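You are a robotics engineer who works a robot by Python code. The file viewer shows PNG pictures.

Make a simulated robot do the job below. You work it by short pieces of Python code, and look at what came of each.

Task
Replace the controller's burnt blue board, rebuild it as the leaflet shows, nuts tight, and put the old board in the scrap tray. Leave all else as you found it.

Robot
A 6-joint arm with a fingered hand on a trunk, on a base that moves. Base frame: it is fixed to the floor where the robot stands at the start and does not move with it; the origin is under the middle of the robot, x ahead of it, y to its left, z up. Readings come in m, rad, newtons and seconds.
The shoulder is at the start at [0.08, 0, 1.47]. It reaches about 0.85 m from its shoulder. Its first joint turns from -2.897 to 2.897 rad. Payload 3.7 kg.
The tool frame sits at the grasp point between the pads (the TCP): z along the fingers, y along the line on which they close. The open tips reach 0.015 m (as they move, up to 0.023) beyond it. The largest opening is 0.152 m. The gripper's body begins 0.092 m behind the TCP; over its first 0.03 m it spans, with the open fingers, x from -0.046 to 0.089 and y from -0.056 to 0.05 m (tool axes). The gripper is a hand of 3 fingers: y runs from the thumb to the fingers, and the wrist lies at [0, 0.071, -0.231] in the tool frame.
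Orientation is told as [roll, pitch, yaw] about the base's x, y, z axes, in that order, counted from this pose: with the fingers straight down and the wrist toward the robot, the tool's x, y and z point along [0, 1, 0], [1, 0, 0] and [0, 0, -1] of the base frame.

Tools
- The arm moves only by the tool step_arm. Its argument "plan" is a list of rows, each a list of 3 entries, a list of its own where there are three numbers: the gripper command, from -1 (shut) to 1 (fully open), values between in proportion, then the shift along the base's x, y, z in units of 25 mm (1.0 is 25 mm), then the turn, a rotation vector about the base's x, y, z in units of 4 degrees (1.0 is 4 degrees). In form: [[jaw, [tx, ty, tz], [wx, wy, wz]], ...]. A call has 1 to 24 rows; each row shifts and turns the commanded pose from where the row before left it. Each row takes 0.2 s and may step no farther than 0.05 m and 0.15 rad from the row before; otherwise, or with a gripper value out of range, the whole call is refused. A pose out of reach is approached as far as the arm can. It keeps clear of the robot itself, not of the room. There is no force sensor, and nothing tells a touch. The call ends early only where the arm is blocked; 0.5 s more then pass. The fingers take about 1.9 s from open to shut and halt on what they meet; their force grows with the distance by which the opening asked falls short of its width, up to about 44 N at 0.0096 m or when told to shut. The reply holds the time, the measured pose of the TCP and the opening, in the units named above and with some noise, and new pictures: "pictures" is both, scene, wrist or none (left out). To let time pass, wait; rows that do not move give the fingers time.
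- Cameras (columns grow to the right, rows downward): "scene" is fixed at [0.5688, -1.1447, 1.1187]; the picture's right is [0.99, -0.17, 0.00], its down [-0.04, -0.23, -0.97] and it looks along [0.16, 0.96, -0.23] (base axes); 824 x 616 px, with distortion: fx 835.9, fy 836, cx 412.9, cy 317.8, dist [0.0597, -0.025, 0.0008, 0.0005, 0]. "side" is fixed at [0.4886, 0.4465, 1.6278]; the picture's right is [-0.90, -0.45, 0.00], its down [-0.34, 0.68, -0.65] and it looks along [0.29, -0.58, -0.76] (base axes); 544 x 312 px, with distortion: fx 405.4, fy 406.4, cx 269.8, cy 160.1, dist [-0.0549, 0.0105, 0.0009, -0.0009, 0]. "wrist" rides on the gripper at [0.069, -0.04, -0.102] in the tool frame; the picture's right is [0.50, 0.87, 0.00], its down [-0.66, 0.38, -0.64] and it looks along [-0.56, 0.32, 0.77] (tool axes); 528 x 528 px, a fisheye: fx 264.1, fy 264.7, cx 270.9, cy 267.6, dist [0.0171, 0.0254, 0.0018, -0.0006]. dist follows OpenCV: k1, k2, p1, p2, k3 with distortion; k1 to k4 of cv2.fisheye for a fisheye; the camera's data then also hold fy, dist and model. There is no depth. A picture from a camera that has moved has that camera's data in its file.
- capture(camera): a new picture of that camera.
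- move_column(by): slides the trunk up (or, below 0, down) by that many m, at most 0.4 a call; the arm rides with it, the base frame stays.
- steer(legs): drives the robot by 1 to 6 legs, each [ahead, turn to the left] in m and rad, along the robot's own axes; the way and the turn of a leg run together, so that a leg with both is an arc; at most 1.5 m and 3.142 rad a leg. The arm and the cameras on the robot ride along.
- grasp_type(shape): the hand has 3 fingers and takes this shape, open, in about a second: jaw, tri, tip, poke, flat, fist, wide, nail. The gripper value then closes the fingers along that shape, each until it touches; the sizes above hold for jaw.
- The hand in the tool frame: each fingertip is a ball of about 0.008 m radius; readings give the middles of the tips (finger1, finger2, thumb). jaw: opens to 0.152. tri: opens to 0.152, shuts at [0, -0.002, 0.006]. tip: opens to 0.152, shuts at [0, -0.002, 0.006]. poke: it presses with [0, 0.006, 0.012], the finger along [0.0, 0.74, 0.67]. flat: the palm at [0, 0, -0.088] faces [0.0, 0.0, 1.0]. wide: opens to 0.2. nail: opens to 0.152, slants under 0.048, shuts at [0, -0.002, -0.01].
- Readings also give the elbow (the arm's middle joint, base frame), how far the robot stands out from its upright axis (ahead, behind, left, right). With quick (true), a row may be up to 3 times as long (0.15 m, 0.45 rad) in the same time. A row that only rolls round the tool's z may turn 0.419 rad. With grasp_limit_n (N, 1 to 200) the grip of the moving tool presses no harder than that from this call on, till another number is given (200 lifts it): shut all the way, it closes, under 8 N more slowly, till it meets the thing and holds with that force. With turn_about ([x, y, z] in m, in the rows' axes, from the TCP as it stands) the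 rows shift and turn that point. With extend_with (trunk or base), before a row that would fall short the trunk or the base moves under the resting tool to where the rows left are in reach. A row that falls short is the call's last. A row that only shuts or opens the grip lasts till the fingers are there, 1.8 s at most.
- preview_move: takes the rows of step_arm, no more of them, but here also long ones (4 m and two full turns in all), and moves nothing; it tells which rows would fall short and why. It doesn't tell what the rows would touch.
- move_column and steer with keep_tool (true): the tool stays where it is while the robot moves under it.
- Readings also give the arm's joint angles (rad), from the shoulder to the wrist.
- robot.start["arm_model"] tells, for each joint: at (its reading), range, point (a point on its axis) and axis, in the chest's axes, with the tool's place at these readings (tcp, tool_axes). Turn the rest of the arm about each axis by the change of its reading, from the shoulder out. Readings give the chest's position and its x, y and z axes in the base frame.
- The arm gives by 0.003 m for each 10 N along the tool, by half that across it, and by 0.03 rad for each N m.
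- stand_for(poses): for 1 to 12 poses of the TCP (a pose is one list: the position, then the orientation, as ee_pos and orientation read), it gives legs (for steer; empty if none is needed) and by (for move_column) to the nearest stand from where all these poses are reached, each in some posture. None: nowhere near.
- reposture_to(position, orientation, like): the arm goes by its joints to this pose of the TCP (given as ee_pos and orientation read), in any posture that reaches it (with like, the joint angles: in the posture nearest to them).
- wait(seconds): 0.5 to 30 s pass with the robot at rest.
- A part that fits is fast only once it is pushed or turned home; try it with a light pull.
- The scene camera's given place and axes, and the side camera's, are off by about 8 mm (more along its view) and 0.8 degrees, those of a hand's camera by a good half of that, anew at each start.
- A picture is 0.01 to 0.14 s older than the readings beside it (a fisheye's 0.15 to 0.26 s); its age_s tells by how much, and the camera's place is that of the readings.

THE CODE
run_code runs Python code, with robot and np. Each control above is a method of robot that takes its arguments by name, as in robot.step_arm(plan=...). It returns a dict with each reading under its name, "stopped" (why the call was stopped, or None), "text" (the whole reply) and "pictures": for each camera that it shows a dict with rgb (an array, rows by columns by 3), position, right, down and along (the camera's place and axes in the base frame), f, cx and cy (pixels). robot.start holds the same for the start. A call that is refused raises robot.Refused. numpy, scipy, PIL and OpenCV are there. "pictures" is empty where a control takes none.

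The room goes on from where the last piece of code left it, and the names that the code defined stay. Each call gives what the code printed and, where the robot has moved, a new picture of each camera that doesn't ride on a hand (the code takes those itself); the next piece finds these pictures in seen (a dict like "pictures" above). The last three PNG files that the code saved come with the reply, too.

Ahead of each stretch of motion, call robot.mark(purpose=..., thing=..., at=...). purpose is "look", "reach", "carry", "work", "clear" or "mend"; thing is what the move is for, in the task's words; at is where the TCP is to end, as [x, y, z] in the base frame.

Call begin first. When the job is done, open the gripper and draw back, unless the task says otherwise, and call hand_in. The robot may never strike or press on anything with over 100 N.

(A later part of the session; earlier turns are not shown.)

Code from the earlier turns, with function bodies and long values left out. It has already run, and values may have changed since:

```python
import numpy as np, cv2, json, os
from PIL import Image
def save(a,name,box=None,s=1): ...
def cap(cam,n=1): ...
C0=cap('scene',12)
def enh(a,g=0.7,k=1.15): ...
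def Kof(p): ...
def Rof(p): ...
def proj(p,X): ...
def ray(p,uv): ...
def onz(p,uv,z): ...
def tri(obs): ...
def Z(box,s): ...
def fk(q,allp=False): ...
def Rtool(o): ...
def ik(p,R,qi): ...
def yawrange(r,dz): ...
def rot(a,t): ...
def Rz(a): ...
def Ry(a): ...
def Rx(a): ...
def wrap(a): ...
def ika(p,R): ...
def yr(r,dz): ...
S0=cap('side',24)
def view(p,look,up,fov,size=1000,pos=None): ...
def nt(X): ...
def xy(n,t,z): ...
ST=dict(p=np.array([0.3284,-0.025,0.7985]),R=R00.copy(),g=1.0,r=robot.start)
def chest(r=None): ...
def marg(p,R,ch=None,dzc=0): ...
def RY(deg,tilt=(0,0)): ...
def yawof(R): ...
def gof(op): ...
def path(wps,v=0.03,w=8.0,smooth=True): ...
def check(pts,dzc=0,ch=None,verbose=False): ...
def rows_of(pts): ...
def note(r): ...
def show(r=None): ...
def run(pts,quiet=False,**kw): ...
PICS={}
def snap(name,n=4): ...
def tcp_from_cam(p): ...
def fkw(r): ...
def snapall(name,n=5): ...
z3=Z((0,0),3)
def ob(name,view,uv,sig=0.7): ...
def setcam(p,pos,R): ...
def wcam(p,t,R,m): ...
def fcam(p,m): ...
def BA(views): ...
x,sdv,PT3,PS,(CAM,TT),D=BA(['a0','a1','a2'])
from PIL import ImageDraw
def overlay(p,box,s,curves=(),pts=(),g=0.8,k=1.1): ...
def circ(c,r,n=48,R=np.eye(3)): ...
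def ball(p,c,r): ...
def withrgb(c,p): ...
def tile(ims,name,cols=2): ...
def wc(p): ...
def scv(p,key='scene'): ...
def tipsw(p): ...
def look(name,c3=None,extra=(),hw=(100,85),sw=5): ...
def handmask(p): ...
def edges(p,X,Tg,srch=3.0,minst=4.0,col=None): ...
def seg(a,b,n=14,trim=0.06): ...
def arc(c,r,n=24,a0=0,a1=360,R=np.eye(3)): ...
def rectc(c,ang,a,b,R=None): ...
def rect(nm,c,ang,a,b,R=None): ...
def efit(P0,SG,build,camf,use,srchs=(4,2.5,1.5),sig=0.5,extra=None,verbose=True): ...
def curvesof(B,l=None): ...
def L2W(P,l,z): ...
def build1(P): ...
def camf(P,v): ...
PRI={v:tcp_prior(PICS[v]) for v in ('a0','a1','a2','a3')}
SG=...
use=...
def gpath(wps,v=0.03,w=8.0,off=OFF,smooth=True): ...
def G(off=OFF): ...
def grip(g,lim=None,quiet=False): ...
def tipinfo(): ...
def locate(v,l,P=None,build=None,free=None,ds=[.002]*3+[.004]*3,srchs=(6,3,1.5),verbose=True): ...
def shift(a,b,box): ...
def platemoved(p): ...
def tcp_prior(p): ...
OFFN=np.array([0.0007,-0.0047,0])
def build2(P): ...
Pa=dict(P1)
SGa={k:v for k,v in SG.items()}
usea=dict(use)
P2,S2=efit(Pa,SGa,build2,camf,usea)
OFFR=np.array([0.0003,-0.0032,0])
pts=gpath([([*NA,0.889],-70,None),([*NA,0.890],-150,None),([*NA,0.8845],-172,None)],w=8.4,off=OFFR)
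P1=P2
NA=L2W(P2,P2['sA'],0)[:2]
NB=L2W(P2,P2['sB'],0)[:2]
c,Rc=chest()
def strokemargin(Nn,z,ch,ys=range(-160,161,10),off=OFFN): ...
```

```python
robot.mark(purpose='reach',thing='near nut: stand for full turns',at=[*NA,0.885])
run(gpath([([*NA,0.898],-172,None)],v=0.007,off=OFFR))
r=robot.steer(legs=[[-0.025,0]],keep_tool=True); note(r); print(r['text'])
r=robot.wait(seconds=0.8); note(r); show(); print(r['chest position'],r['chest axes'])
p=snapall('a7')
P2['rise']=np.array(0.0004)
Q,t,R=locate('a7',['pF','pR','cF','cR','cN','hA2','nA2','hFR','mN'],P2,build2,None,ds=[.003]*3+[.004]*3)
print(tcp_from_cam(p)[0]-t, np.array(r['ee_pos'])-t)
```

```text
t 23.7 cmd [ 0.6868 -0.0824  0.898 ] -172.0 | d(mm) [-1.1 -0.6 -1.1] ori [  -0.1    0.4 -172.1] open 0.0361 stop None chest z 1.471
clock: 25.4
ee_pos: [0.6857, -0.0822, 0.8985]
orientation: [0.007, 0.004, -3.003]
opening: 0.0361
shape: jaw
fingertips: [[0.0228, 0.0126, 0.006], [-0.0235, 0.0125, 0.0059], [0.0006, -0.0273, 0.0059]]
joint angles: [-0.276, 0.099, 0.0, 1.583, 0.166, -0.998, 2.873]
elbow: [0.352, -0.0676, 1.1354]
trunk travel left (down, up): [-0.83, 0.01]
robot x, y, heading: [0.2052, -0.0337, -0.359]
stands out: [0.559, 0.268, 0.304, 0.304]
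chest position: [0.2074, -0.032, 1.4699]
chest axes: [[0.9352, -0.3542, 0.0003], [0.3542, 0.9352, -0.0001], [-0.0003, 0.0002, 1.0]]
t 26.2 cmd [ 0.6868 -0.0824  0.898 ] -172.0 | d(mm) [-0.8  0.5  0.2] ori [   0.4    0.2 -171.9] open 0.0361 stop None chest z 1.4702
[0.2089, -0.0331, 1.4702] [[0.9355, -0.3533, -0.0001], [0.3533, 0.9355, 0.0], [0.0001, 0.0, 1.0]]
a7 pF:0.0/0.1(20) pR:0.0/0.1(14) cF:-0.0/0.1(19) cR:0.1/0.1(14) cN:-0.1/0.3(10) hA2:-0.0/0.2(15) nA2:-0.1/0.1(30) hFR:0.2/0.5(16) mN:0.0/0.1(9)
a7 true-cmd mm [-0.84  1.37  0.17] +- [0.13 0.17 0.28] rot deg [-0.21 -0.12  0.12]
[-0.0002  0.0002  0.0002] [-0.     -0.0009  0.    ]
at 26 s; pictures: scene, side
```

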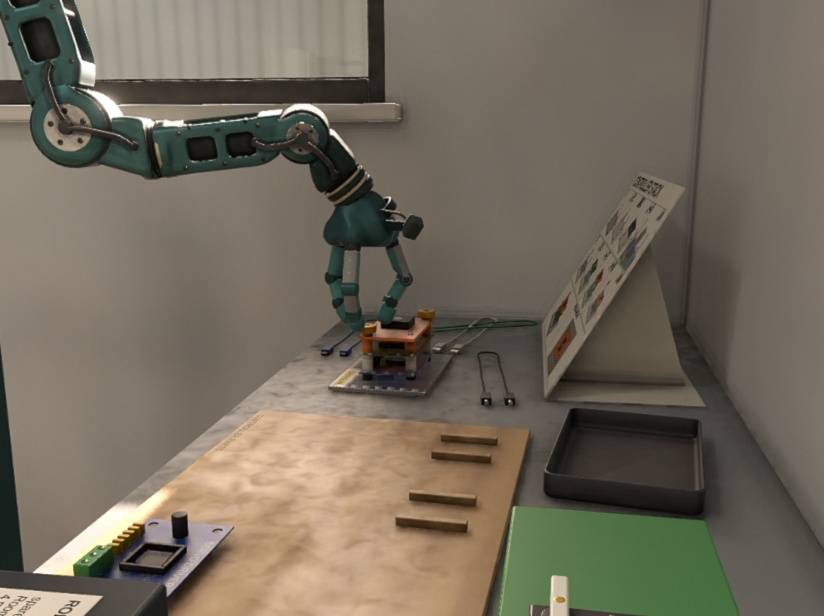

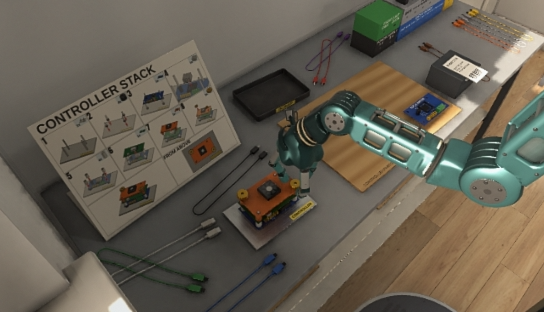

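```python
ST['p']=t.copy()
run(gpath([([*NA,0.8848],-172,None)],v=0.006,off=np.array([0.0005,-0.004,0])))
robot.mark(purpose='work',thing='near nut: unscrew',at=[*NA,0.886])
grip(-1,15); tipinfo(); p=snapall('a8')
Q,t,R=locate('a8',['pF','pR','cF','cR','hA2','hFR','mN'],P2,build2); print('nut in tool',R.T@(np.r_[NA,P1['zn']]-t)*1000)
pts=gpath([([*NA,0.8855],164,None)],w=8.2,off=OFFN); print(len(pts),check(pts))
rows=rows_of(pts); rr=[[rows[i][0],list(np.add(rows[i][1],rows[i+1][1])),list(np.add(rows[i][2],rows[i+1][2]))] for i in range(0,len(rows)-1,2)]
print(robot.preview_move(plan=rr)['text'])
```

```text
t 27.3 cmd [ 0.686  -0.0823  0.8848] -172.0 | d(mm) [-0.2 -1.4  0. ] ori [   0.4    0.2 -171.9] open 0.0361 stop None chest z 1.4703
t 28.6 cmd [ 0.686  -0.0823  0.8848] -172.0 | d(mm) [-1.4  0.3 -0.1] ori [   0.4    0.2 -171.9] open 0.0178 stop None chest z 1.4702
tips [[12.3, 7.2, 7.0], [-11.9, 7.1, 6.7], [0.1, -21.5, 5.9]] centre [ 0.2 -4.6] r 16.9
a8 pF:-0.1/0.1(20) pR:0.1/0.1(14) cF:0.1/0.1(19) cR:-0.3/0.3(12) hA2:0.0/0.2(16) hFR:-0.0/0.2(16) mN:-0.0/0.0(7)
a8 true-cmd mm [-0.37  0.13 -0.15] +- [0.11 0.19 0.35] rot deg [-0.21 -0.31 -0.01]
nut in tool [ 0.6689 -4.3362  3.4045]
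42 0.052507873859869214
every row is in reach
fingertips at the last pose, as now bent (base frame): [[0.675, -0.09, 0.877], [0.682, -0.067, 0.878], [0.705, -0.086, 0.878]]
at 29 s; pictures: scene, side
```

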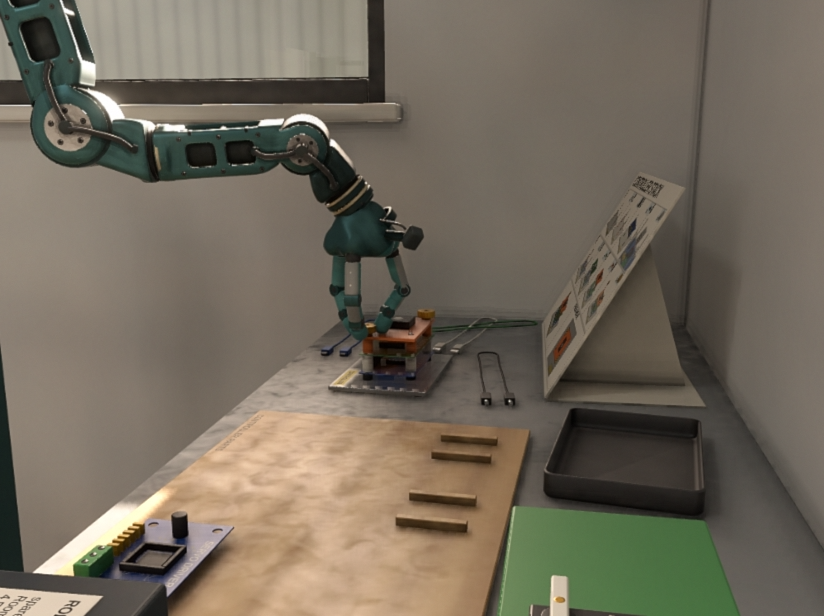

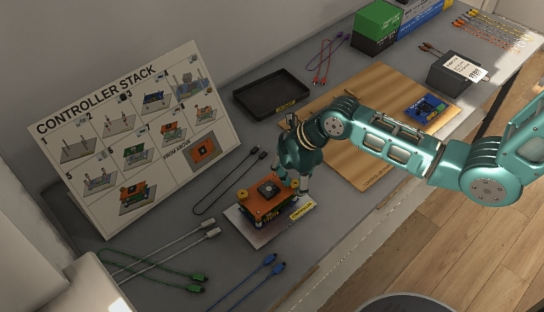

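```python
OFFN=np.array([0.0005,-0.0044,0])
pts=gpath([([*NA,0.8857],140,None),([*NA,0.8875],164,None)],w=8.2,off=OFFN); run(pts); tipinfo()
p=snapall('a9'); platemoved(p); look('a9')
P2['rise']=np.array(0.0015)
Q,t,R=locate('a9',['pF','pR','cF','cR','hA2','hFR','mN'],P2,build2,dict(rise=0.003)); print('nut in tool',R.T@(np.r_[NA,P1['zn']+Q['rise']]-t)*1000)
```

```text
t 37.8 cmd [ 0.686  -0.0805  0.8875] 164.0 | d(mm) [-1.8  1.7 -1.1] ori [  0.2   0.1 164.3] open 0.0164 stop None chest z 1.4698
tips [[10.0, 6.3, 5.3], [-6.5, 4.0, 3.9], [0.1, -21.5, 5.9]] centre [ 3.4 -7. ] r 14.9
plate shift px (scene) [ 0.11 -0.04] [ 0.06 -0.21]
a9 pF:0.0/0.5(20) pR:0.4/0.4(14) cF:-0.2/0.2(12) cR:0.0/0.1(13) hA2:0.2/0.3(16) hFR:-0.1/0.8(16) mN:-0.3/0.3(4)
a9 true-cmd mm [-1.07  1.57 -0.02] +- [0.15 0.26 0.49] rot deg [-0.02  0.18 -0.37]
   rise 1.43 [0.46]
nut in tool [ 1.6719 -5.8893  4.7695]
at 38 s; pictures: scene, side, a.png, b.png
```

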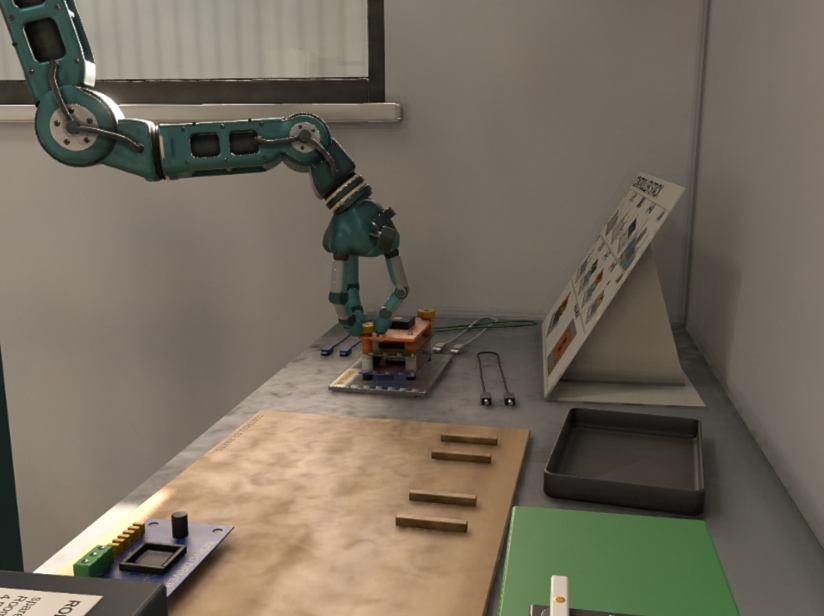

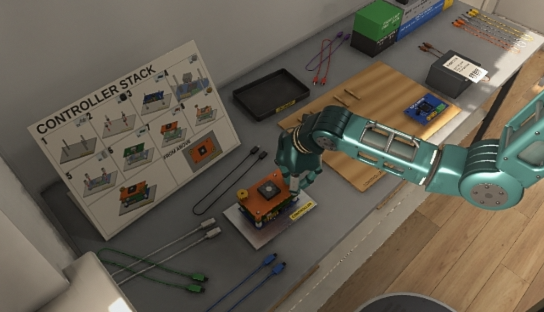

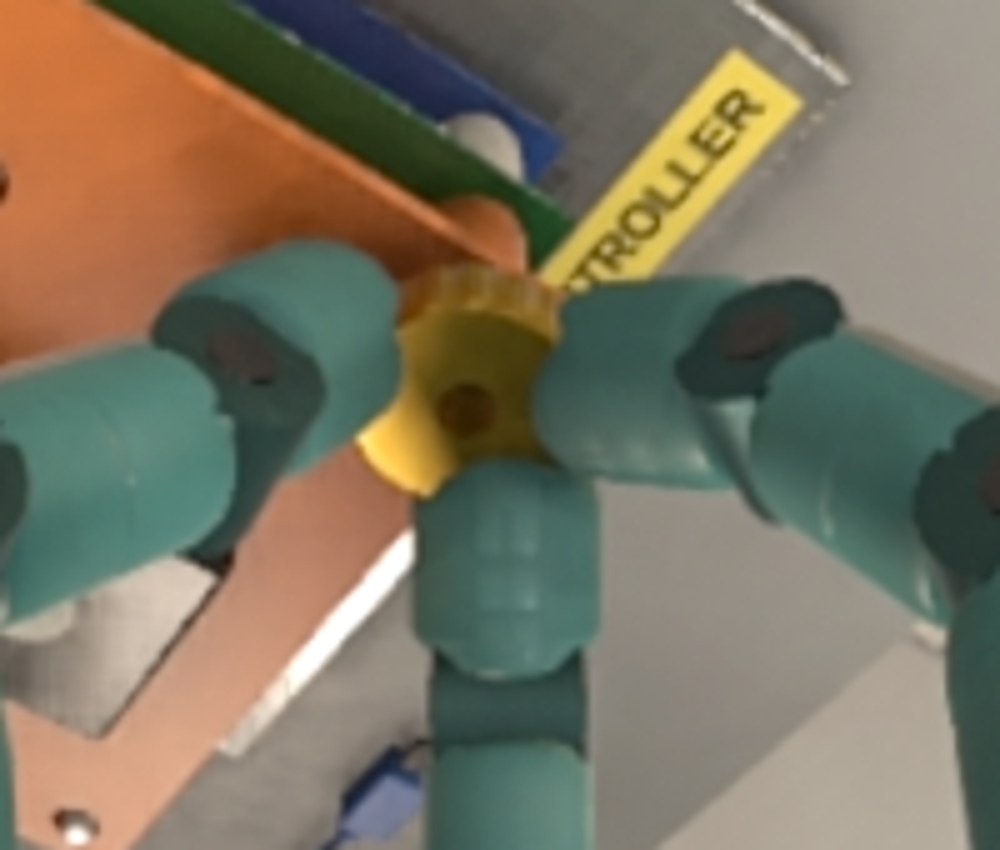

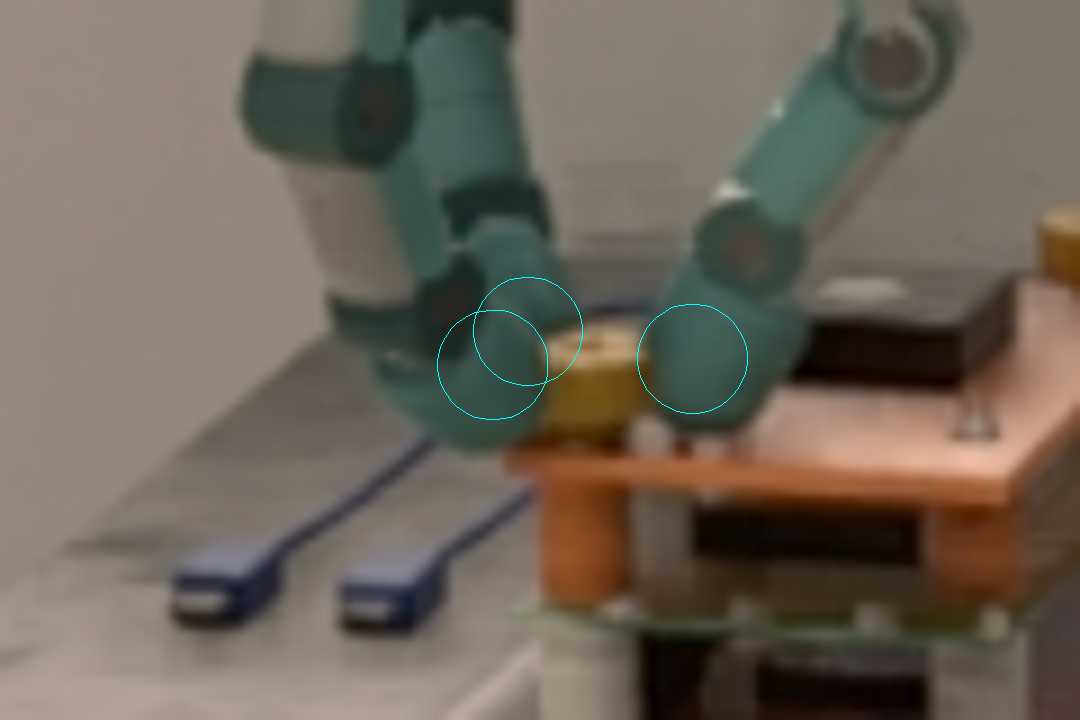

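```python
def roll(y1,w=16.):
    y0=ST['yaw']; n=int(np.ceil(abs(y1-y0)/w))+1; k=np.ones(n); k[0]=k[-1]=0.5; u=np.cumsum(k)/k.sum()
    return [(ST['p'].copy(),y0+(y1-y0)*a,ST['g']) for a in u]
def chain(*fs):
    "plan several segments one after another without running them"
    sv=(ST['p'],ST['yaw'],ST['g']); out=[]
    try:
        for f in fs:
            s=f(); out+=s; ST['p'],ST['yaw'],ST['g']=s[-1]
    finally: ST['p'],ST['yaw'],ST['g']=sv
    return out
AWAY_A=-np.array([np.cos(np.radians(54.5)),np.sin(np.radians(54.5))])*0.001
def swingback(Nn,away,zhi,zlo,y1,op=0.034,off=np.array([0.0004,-0.004,0])):
    grip(gof(op),quiet=True); y0=ST['yaw']; sg=np.sign(y1-y0)
    pts=chain(lambda:path([([*(Nn+away),zhi],y0+sg*6,None)]),lambda:roll(y1-sg*6),lambda:gpath([([*Nn,zlo],y1,None)],off=off))
    print(len(pts),round(check(pts),3)); return run(pts)
swingback(NA,AWAY_A,0.891,0.8855,-172); tipinfo()
p=snapall('a10'); look('a10'); platemoved(p)
P2['rise']=np.array(0.0014)
Q,t,R=locate('a10',['pF','pR','cF','cR','cN','hA2','nA2','hFR','mN'],P2,build2,dict(rise=0.003,co=0.001,cphi=0.01),ds=[.0005]*3+[.003]*3)
```

```text
24 -0.026
t 44.4 cmd [ 0.686  -0.0824  0.8855] -172.0 | d(mm) [ 0.4  1.3 -0.3] ori [   0.3    0.4 -172. ] open 0.0342 stop None chest z 1.4696
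tips [[21.9, 12.7, 5.8], [-21.9, 13.2, 6.4], [-0.1, -24.9, 5.8]] centre [-0.1  0.4] r 25.3
plate shift px (scene) [0.11 0.02] [ 0.07 -0.06]
a10 pF:0.4/0.9(16) pR:-0.5/0.8(13) cF:-0.1/0.1(18) cR:-0.1/0.2(13) cN:-0.2/0.2(10) hA2:-0.0/0.2(16) nA2:-0.3/0.4(30) hFR:0.1/1.2(13) mN:0.3/0.5(6)
a10 true-cmd mm [ 0.9   1.   -0.18] +- [0.15 0.18 0.28] rot deg [ 0.   -0.31  0.3 ]
   rise 2.62 [0.38]
   co [0.06 0.25] [0.21 0.2 ]
   cphi -23.62 [4.01]
at 44 s; pictures: scene, side, a.png, b.png
```

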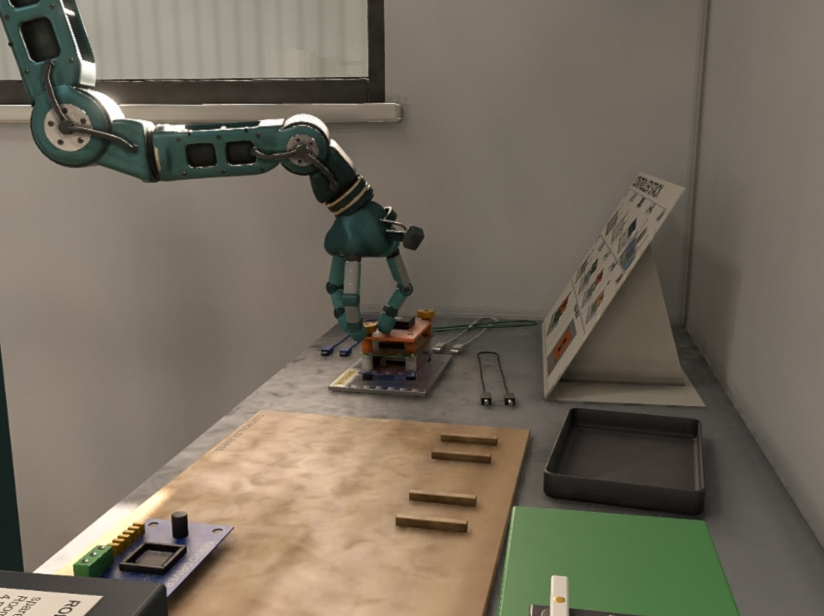

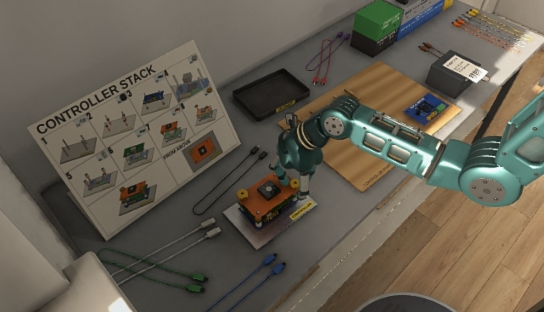

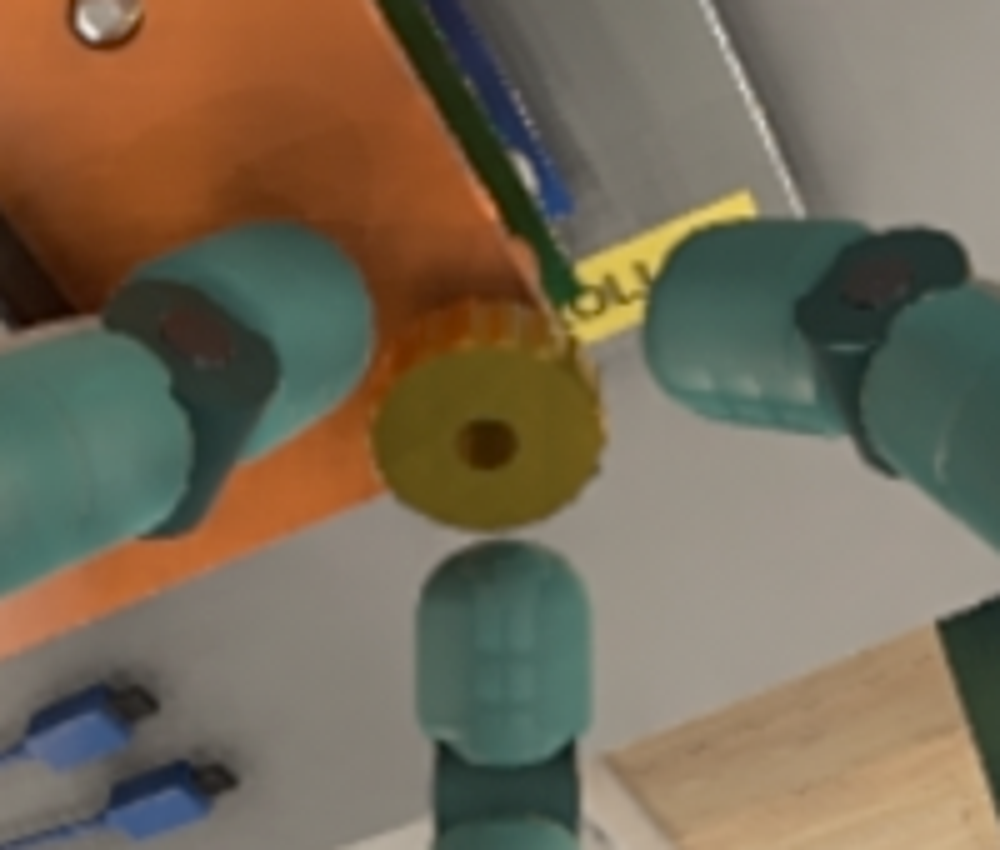

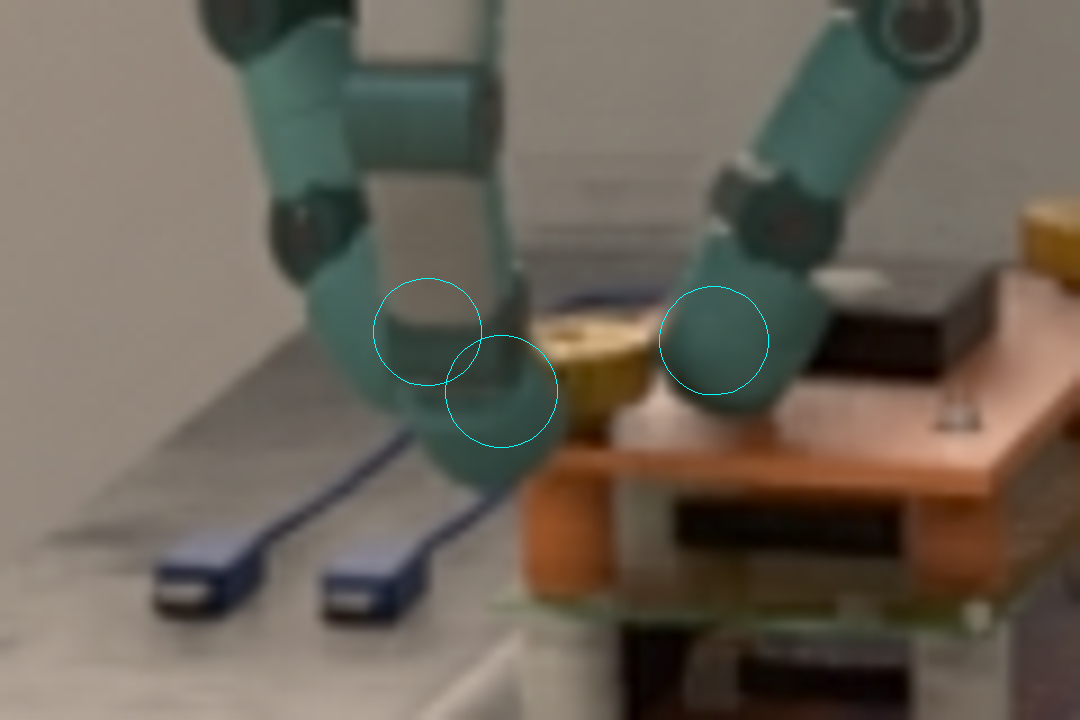

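```python
print((PT3['labR']-np.r_[P2['c'],0])@Rz(P2['phi']),(PT3['labR2']-np.r_[P2['c'],0])@Rz(P2['phi']))
c5=camf(P2,'a5'); print((onz(c5,[z3(634,440),z3(692,435)],0.8068)-np.r_[P2['c'],0])@Rz(P2['phi']))
def build3(P):
    B=build2(P); B.update(rect('l',L2W(P,P['lo'],P['zp']+0.0002),P['phi'],*P['ls']))
    for k in ('lL','lR'): B[k]=(B[k][0][::2],B[k][1][::2])
    for k in ('lF','lN'):
        X,Tg=B[k]; s=((X-np.r_[P['c'],0])@Rz(P['phi']))[:,1]; 
        B[k+'r']=(X[:5],Tg[:5]) if k=='lF' else (X[-5:],Tg[-5:])
    return B
P2.update(lo=np.array([-0.0595,-0.054]),ls=np.array([0.014,0.068]))
P3,S3=efit(P2,dict(lo=.003,ls=.003),build3,camf,{'a5':['lL','lF','lN'],'a2':['lR','lFr','lNr'],'a1':['lR','lFr','lNr'],'a0':['lR','lFr','lNr','lL']})
print(P3['lo'],P3['ls']); P1=P3
ims=[]
for v in ('a6','a9','a10'):
    P3['rise']=np.array(0.001)
    Q,t,R=locate(v,['pF','pR','lR','lFr','hA2','nA2','nB','hB','mN'],P3,build3,dict(rise=0.003),ds=[.0007]*3+[.003]*3)
overlay(camf(Q,'a10'),(0,60,528,340),3,curvesof(build3(Q))).save('a.png')
```

```text
[-0.0634 -0.0878  0.812 ] [-0.0534 -0.088   0.8054]
[[-0.0664 -0.018   0.8068]
 [-0.0526 -0.0182  0.8068]]
a5 lL:-0.3/0.3(4) lF:-0.2/0.2(16) lN:0.1/0.1(16)
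a2 lR:-0.1/0.1(7) lFr:0.8/0.8(5) lNr:-0.4/0.4(5)
a1 lR:0.0/0.2(7) lFr:0.3/0.3(5) lNr:0.1/0.1(5)
a0 lR:0.1/0.1(7) lFr:0.3/0.3(4) lNr:-0.1/0.1(5) lL:0.1/0.3(4)
[-0.0593 -0.0548] [0.0139 0.0657]
a6 pF:0.0/0.1(20) pR:-0.1/0.1(13) lR:-0.1/0.1(2) lFr:0.6/0.6(5) hA2:0.1/0.1(16) nA2:-0.0/0.2(29) nB:0.1/0.1(16) hB:-0.1/0.1(10) mN:0.2/0.2(7)
a6 true-cmd mm [ 0.26 -0.04  0.14] +- [0.14 0.18 0.21] rot deg [ 0.18 -0.41  0.23]
   rise 0.27 [0.3]
a9 pF:-0.6/0.6(20) pR:-0.3/0.7(13) lR:0.6/0.6(7) lFr:0.4/0.4(5) hA2:0.1/0.2(16) nA2:-0.2/0.2(10) mN:-0.9/0.9(4)
a9 true-cmd mm [-1.35  2.63 -0.43] +- [0.15 0.28 0.5 ] rot deg [-0.06 -0.01 -0.23]
   rise 2.6 [0.62]
a10 pF:-0.2/0.7(20) pR:-0.7/0.7(13) lR:-1.9/1.9(1) lFr:-1.8/1.8(1) hA2:-0.1/0.2(16) nA2:-0.5/0.6(30) nB:0.3/0.3(18) hB:-0.1/0.2(16) mN:0.4/0.5(6)
a10 true-cmd mm [ 0.11  1.85 -0.23] +- [0.17 0.22 0.26] rot deg [-0.1  -0.45  0.5 ]
   rise 3.95 [0.38]
at 44 s; pictures: a.png
```

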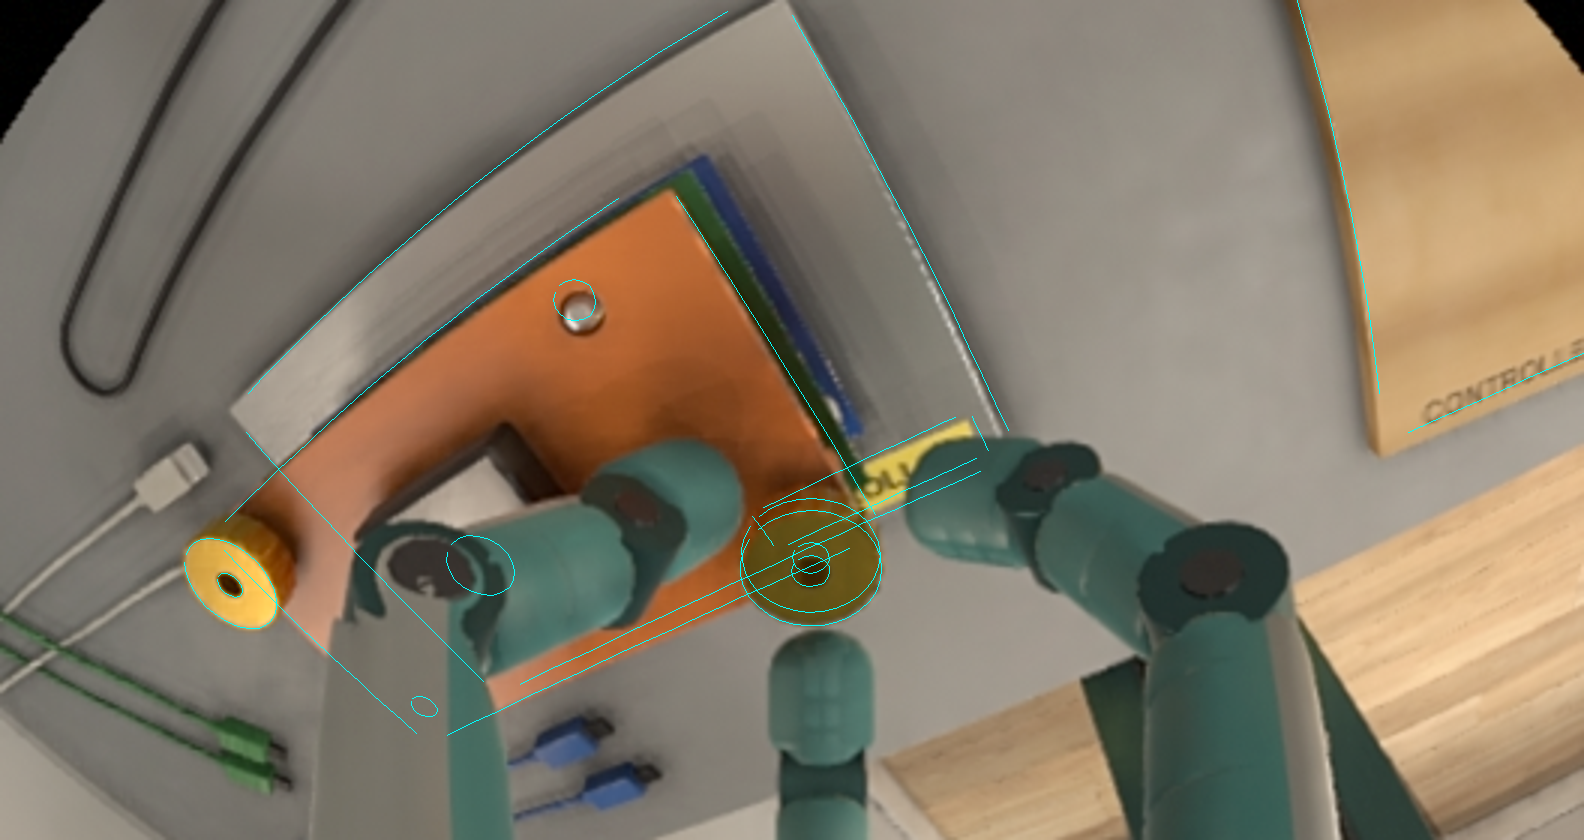

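```python
for v in ('a6','a8','a9','a10'):
    P3['rise']=np.array(0.001)
    Q,t,R=locate(v,['pF','pR','lR','lFr','hA2','nA2','nB','hB','mN','cF','cR','hFR'],P3,build3,dict(rise=0.003,c=0.003,phi=0.03),ds=[.0004]*3+[.003]*3)
    print('   A',L2W(Q,Q['sA'],0)[:2]-NA,'B',L2W(Q,Q['sB'],0)[:2]-NB,np.degrees(Q['phi']))
overlay(camf(Q,'a10'),(0,60,528,340),3,curvesof(build3(Q))).save('a.png')
d=np.clip(128+3*(PICS['a10']['side']['rgb'].astype(int)-S0['rgb']),0,255).astype(np.uint8); save(d,'b.png',(200,140,340,270),6)
```

```text
a6 pF:0.0/0.1(20) pR:-0.2/0.2(13) lR:-0.1/0.1(1) lFr:0.7/0.7(5) hA2:0.1/0.1(16) nA2:-0.0/0.2(29) nB:0.1/0.1(16) hB:-0.1/0.1(10) mN:0.3/0.3(7) cF:-0.2/0.2(20) cR:0.3/0.3(13) hFR:0.1/0.2(16)
a6 true-cmd mm [ 0.26 -0.07  0.08] +- [0.37 0.39 0.2 ] rot deg [ 0.15 -0.42  0.16]
   rise 0.19 [0.29]
   c [737.06 -42.44] [0.41 0.43]
   phi -396.33 [2.88]
   A [-0.0001 -0.0001] B [ 0.0001 -0.0003] -22.707886935420913
a8 pF:-0.1/0.1(20) pR:0.2/0.2(14) lR:0.0/0.0(7) lFr:0.3/0.3(5) hA2:0.0/0.2(16) nA2:-0.2/0.2(13) nB:0.1/0.1(15) hB:-0.2/0.2(9) mN:0.0/0.0(7) cF:0.1/0.1(19) cR:-0.3/0.3(12) hFR:-0.0/0.2(16)
a8 true-cmd mm [-0.3   0.11  0.01] +- [0.36 0.39 0.2 ] rot deg [-0.19 -0.22  0.07]
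   rise 0.44 [0.32]
   c [737.   -42.19] [0.41 0.44]
   phi -392.23 [2.82]
   A [ 0. -0.] B [-0.0001  0.0002] -22.472966541120293
a9 pF:0.0/0.1(20) pR:0.1/0.1(14) lR:0.0/0.0(7) lFr:0.6/0.6(5) hA2:0.2/0.3(16) nA2:-0.1/0.1(10) mN:0.1/0.1(1) cF:-0.7/0.7(12) cR:0.2/0.2(13) hFR:-0.0/0.6(16)
a9 true-cmd mm [-1.72  1.81 -1.55] +- [0.38 0.39 0.3 ] rot deg [-0.03 -0.02  0.21]
   rise 1.52 [0.36]
   c [735.67 -42.08] [0.42 0.45]
   phi -372.22 [3.45]
   A [-0.0005 -0.0008] B [-0.0023  0.0012] -21.326429785056803
a10 pF:0.0/0.1(20) pR:-0.0/0.1(13) lR:0.3/0.3(1) lFr:1.0/1.0(5) hA2:0.1/0.1(16) nA2:-0.0/0.2(29) nB:0.2/0.2(19) hB:-0.1/0.1(16) mN:0.4/0.8(6) cF:-0.1/0.1(18) cR:-0.4/0.5(13) hFR:-0.2/0.3(16)
a10 true-cmd mm [ 0.99  1.72 -0.17] +- [0.38 0.39 0.2 ] rot deg [ 0.03 -0.37  0.06]
   rise 0.58 [0.3]
   c [737.51 -41.66] [0.41 0.44]
   phi -424.35 [2.97]
   A [-0.0007  0.002 ] B [ 0.0017 -0.0008] -24.313185770769824
at 44 s; pictures: a.png, b.png
```

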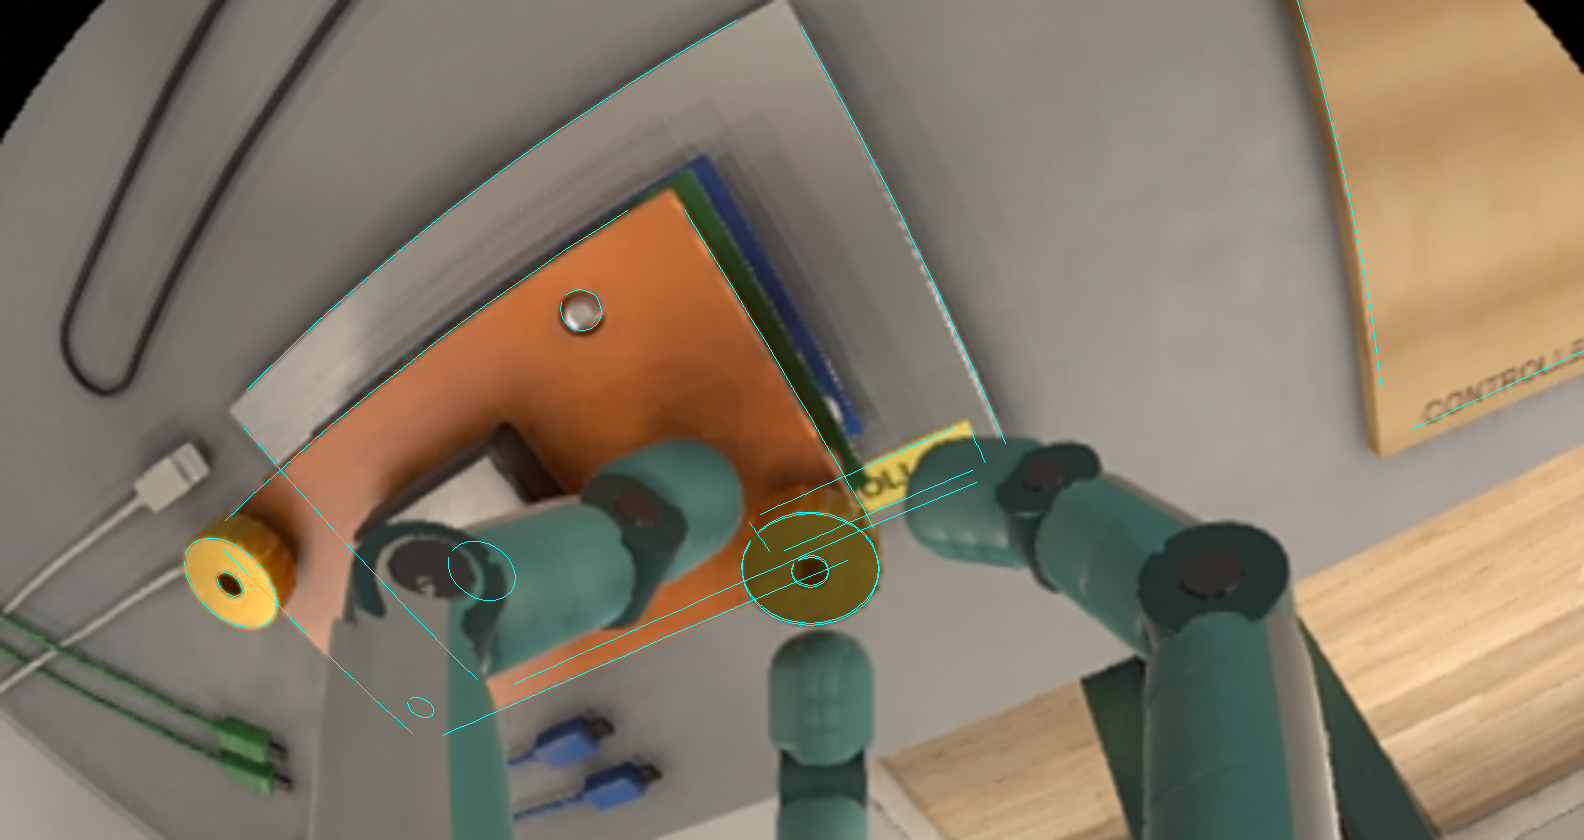

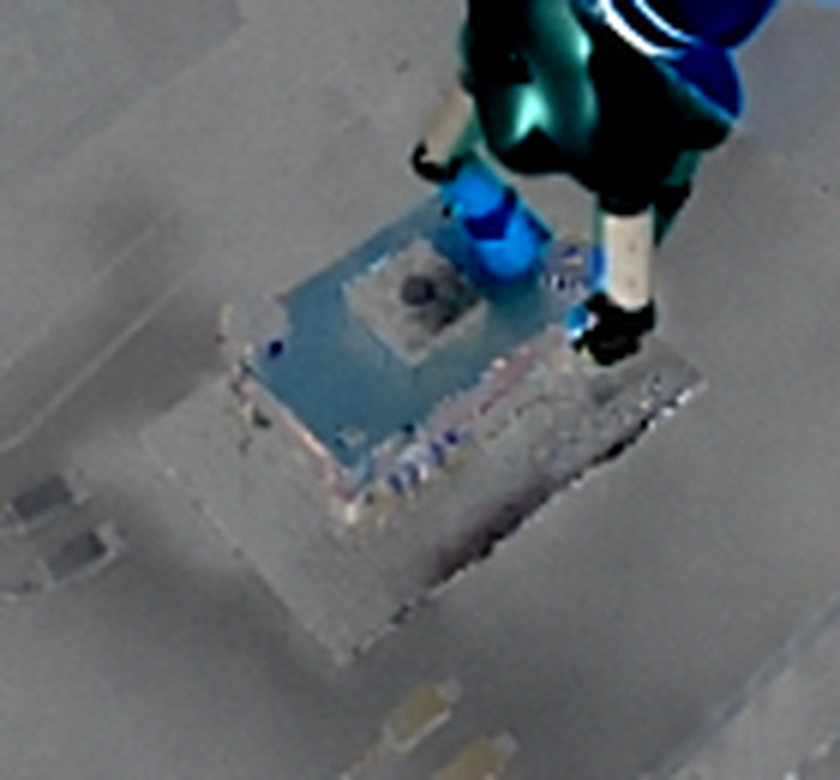

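```python
p=snap('a10b',2); print(np.abs(p['rgb'].astype(int)-PICS['a10']['rgb']).mean(), shift(PICS['a10'],p,(200,40,300,110)))
r=robot.wait(seconds=0.5); note(r); show()
p=snapall('a10c'); print(np.abs(p['rgb'].astype(int)-PICS['a10']['rgb']).mean(), shift(PICS['a10'],p,(200,40,300,110)))
Q,t,R=locate('a10c',['pF','pR','lR','hA2','nA2','nB','hB','mN','cF','cR','hFR'],P3,build3,dict(rise=0.003),ds=[.001]*3+[.003,.003,.03])
Q,t,R=locate('a10',['pF','pR','lR','hA2','nA2','nB','hB','mN','cF','cR','hFR'],P3,build3,dict(rise=0.003),ds=[.001]*3+[.003,.003,.03])
overlay(camf(Q,'a10'),(0,0,528,340),3,curvesof(build3(Q))).save('a.png')
```

```text
2.7383924471992653 [-0.01  0.  ]
t 44.9 cmd [ 0.686  -0.0824  0.8855] -172.0 | d(mm) [ 0.3  1.3 -0.5] ori [   0.2    0.4 -171.8] open 0.0342 stop None chest z 1.4696
6.114411157024794 [-3.73 -0.21]
a10c pF:-0.0/0.1(20) pR:0.1/0.1(13) lR:0.3/0.3(2) hA2:0.0/0.1(16) nA2:-0.0/0.1(27) nB:0.2/0.2(15) hB:0.1/0.1(9) mN:-0.1/0.1(7) cF:-0.1/0.2(20) cR:-0.3/0.4(13) hFR:-0.2/0.4(16)
a10c true-cmd mm [ 0.96 -0.24 -0.62] +- [0.11 0.14 0.21] rot deg [ 0.01 -0.27  0.19]
   rise 0.7 [0.25]
a10 pF:-0.0/0.1(20) pR:0.1/0.1(13) lR:0.3/0.3(1) hA2:0.1/0.1(16) nA2:-0.1/0.2(28) nB:0.2/0.2(18) hB:-0.1/0.1(16) mN:-0.1/0.1(8) cF:-0.2/0.2(18) cR:-0.5/0.6(13) hFR:-0.3/0.3(16)
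a10 true-cmd mm [ 1.68 -0.32 -0.03] +- [0.11 0.14 0.19] rot deg [-0.03 -0.34  1.74]
   rise 0.82 [0.25]
at 45 s; pictures: scene, side, a.png
```

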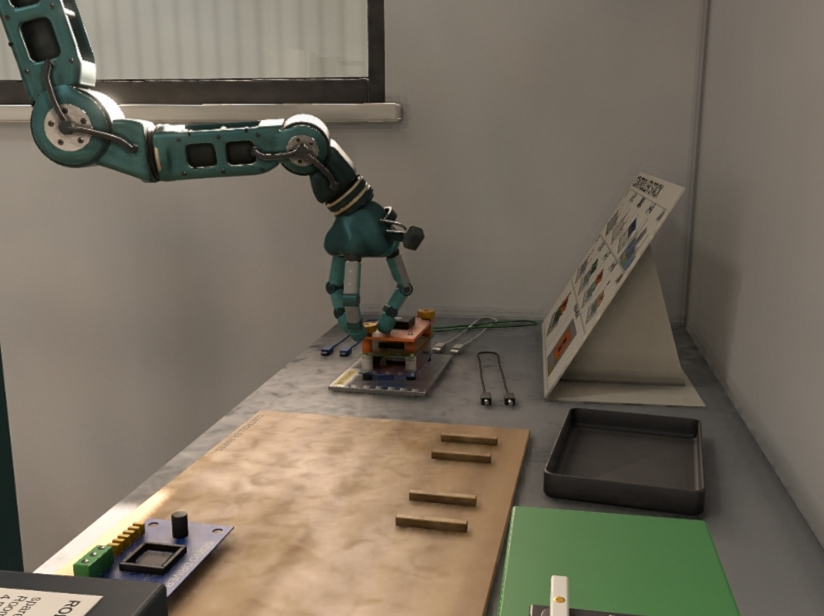

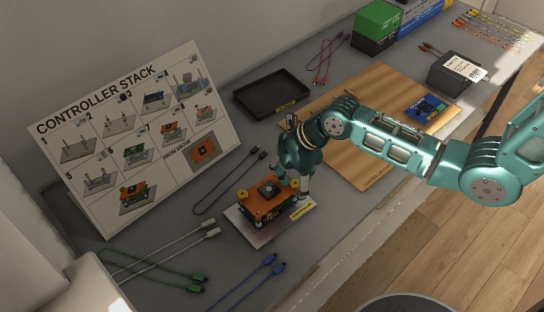

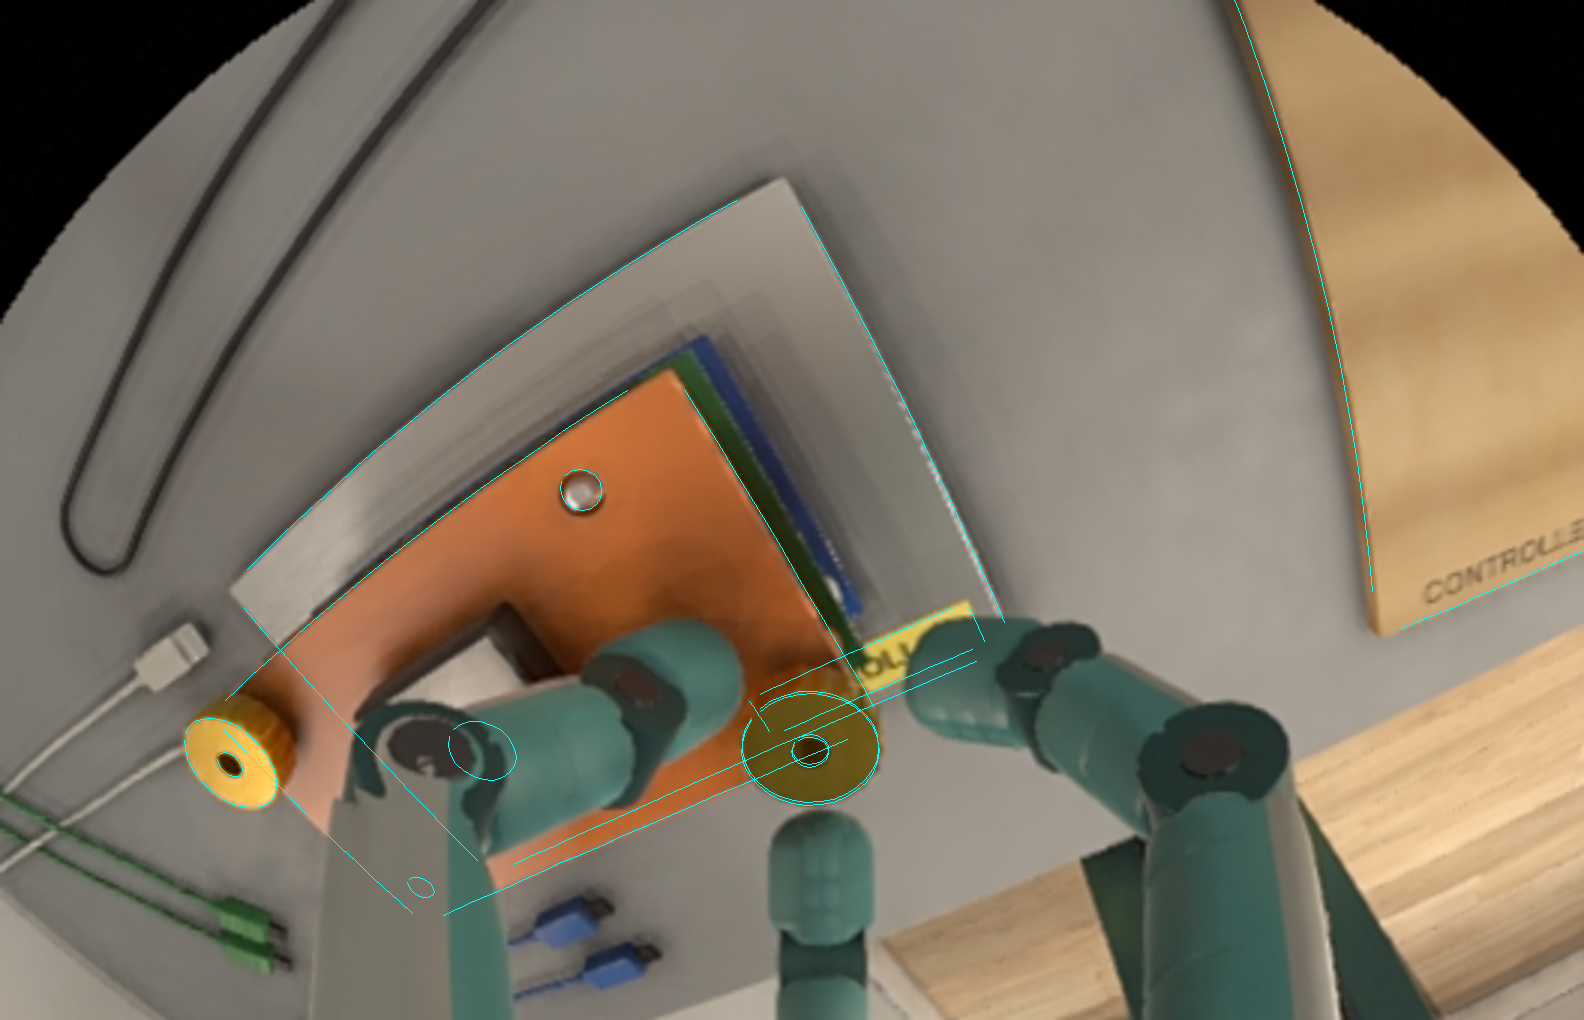

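```python
Q,t,R=locate('a9',['pF','pR','lR','hA2','nA2','mN','cF','hFR'],P3,build3,dict(rise=0.003),ds=[.002]*3+[.003,.003,.03])
print('nut in tool',R.T@(np.r_[NA,P1['zn']+Q['rise']]-t)*1000)
ims=[]
for nm,pp in [('start',C0)]+[(v,PICS[v]['scene']) for v in ('a6','a7','a8','a9','a10c')]:
    im=Image.fromarray(enh(pp['rgb'])).crop((350,314,386,344)).resize((36*14,30*14),Image.BICUBIC); d=ImageDraw.Draw(im)
    for y in (140,280): d.line([0,y,504,y],fill=(0,255,255))
    d.text((5,5),nm); ims.append(im)
tile(ims,'a.png',3)
```

```text
a9 pF:0.1/0.1(20) pR:0.2/0.2(14) lR:0.1/0.1(7) hA2:0.3/0.4(16) nA2:-0.1/0.1(9) mN:0.0/0.1(4) cF:-0.6/0.6(12) hFR:0.2/0.4(16)
a9 true-cmd mm [-1.08  2.63 -1.91] +- [0.15 0.24 0.44] rot deg [ 0.02 -0.05 -1.02]
   rise 1.01 [0.38]
nut in tool [ 2.627  -6.2064  3.3126]
at 45 s; pictures: a.png
```

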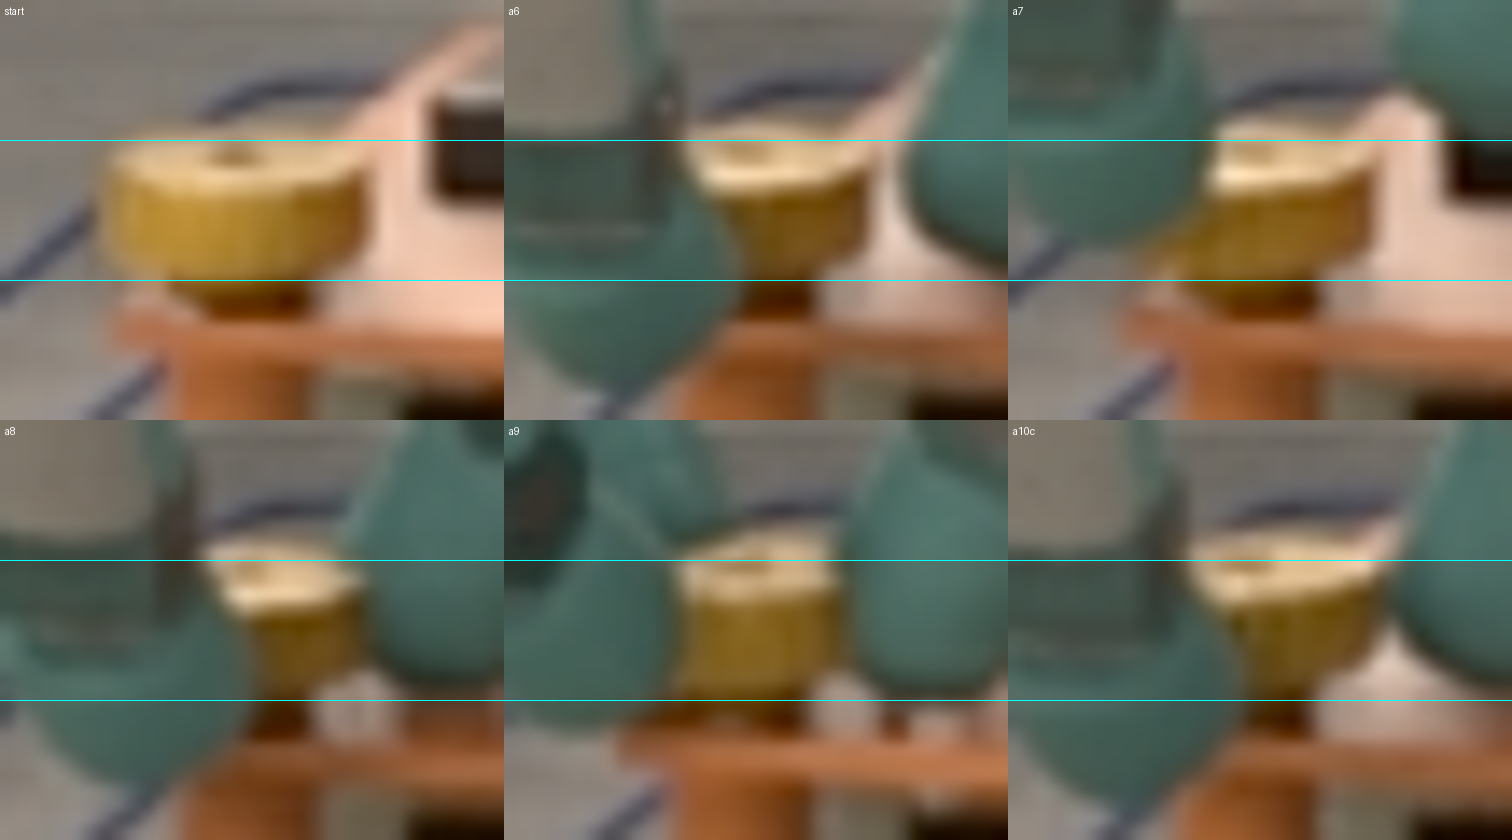

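```python
def still(pts,n=1): return pts+[pts[-1]]*n
P3['rise']=np.array(0.001)
grip(gof(0.019),15); tipinfo()
OFFN=np.array([0.0003,-0.0036,0])
pts=gpath([([*NA,0.8860],140,None),([*NA,0.8875],164,None)],w=8.2,off=OFFN); print(check(pts)); run(still(pts)); tipinfo()
p=snapall('a11'); look('a11')
P3['rise']=np.array(0.002)
Q,t,R=locate('a11',['pF','pR','lR','hA2','nA2','mN','hFR'],P3,build3,dict(rise=0.003),ds=[.002]*3+[.003,.003,.005])
print('nut in tool',R.T@(np.r_[NA,P1['zn']+Q['rise']]-t)*1000)
```

```text
t 47.2 cmd [ 0.686  -0.0824  0.8855] -172.0 | d(mm) [ 0.1  1.6 -0.4] ori [   0.2    0.5 -171.8] open 0.0205 stop None chest z 1.4696
tips [[13.3, 7.0, 3.4], [-11.7, 6.8, 2.7], [-0.5, -18.8, 6.4]] centre [ 0.9 -2.9] r 15.9
0.0328701813593304
t 57.5 cmd [ 0.6867 -0.081   0.8875] 164.0 | d(mm) [-0.7  0.1 -1.8] ori [  0.3   0.3 164.5] open 0.0175 stop None chest z 1.4704
tips [[13.9, 7.9, 6.6], [-12.4, 8.8, 6.0], [0.1, -19.0, 6.4]] centre [ 0.4 -2.2] r 16.8
a11 pF:-0.0/0.1(20) pR:0.0/0.3(14) lR:0.1/0.1(7) hA2:-0.1/0.1(15) nA2:0.1/0.2(14) mN:0.1/0.1(5) hFR:0.2/0.4(16)
a11 true-cmd mm [ 0.93 -0.19 -2.66] +- [0.14 0.25 0.42] rot deg [-0.17 -0.27  0.46]
   rise 1.16 [0.35]
nut in tool [ 0.3914 -2.633   2.4219]
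at 58 s; pictures: scene, side, a.png, b.png
```

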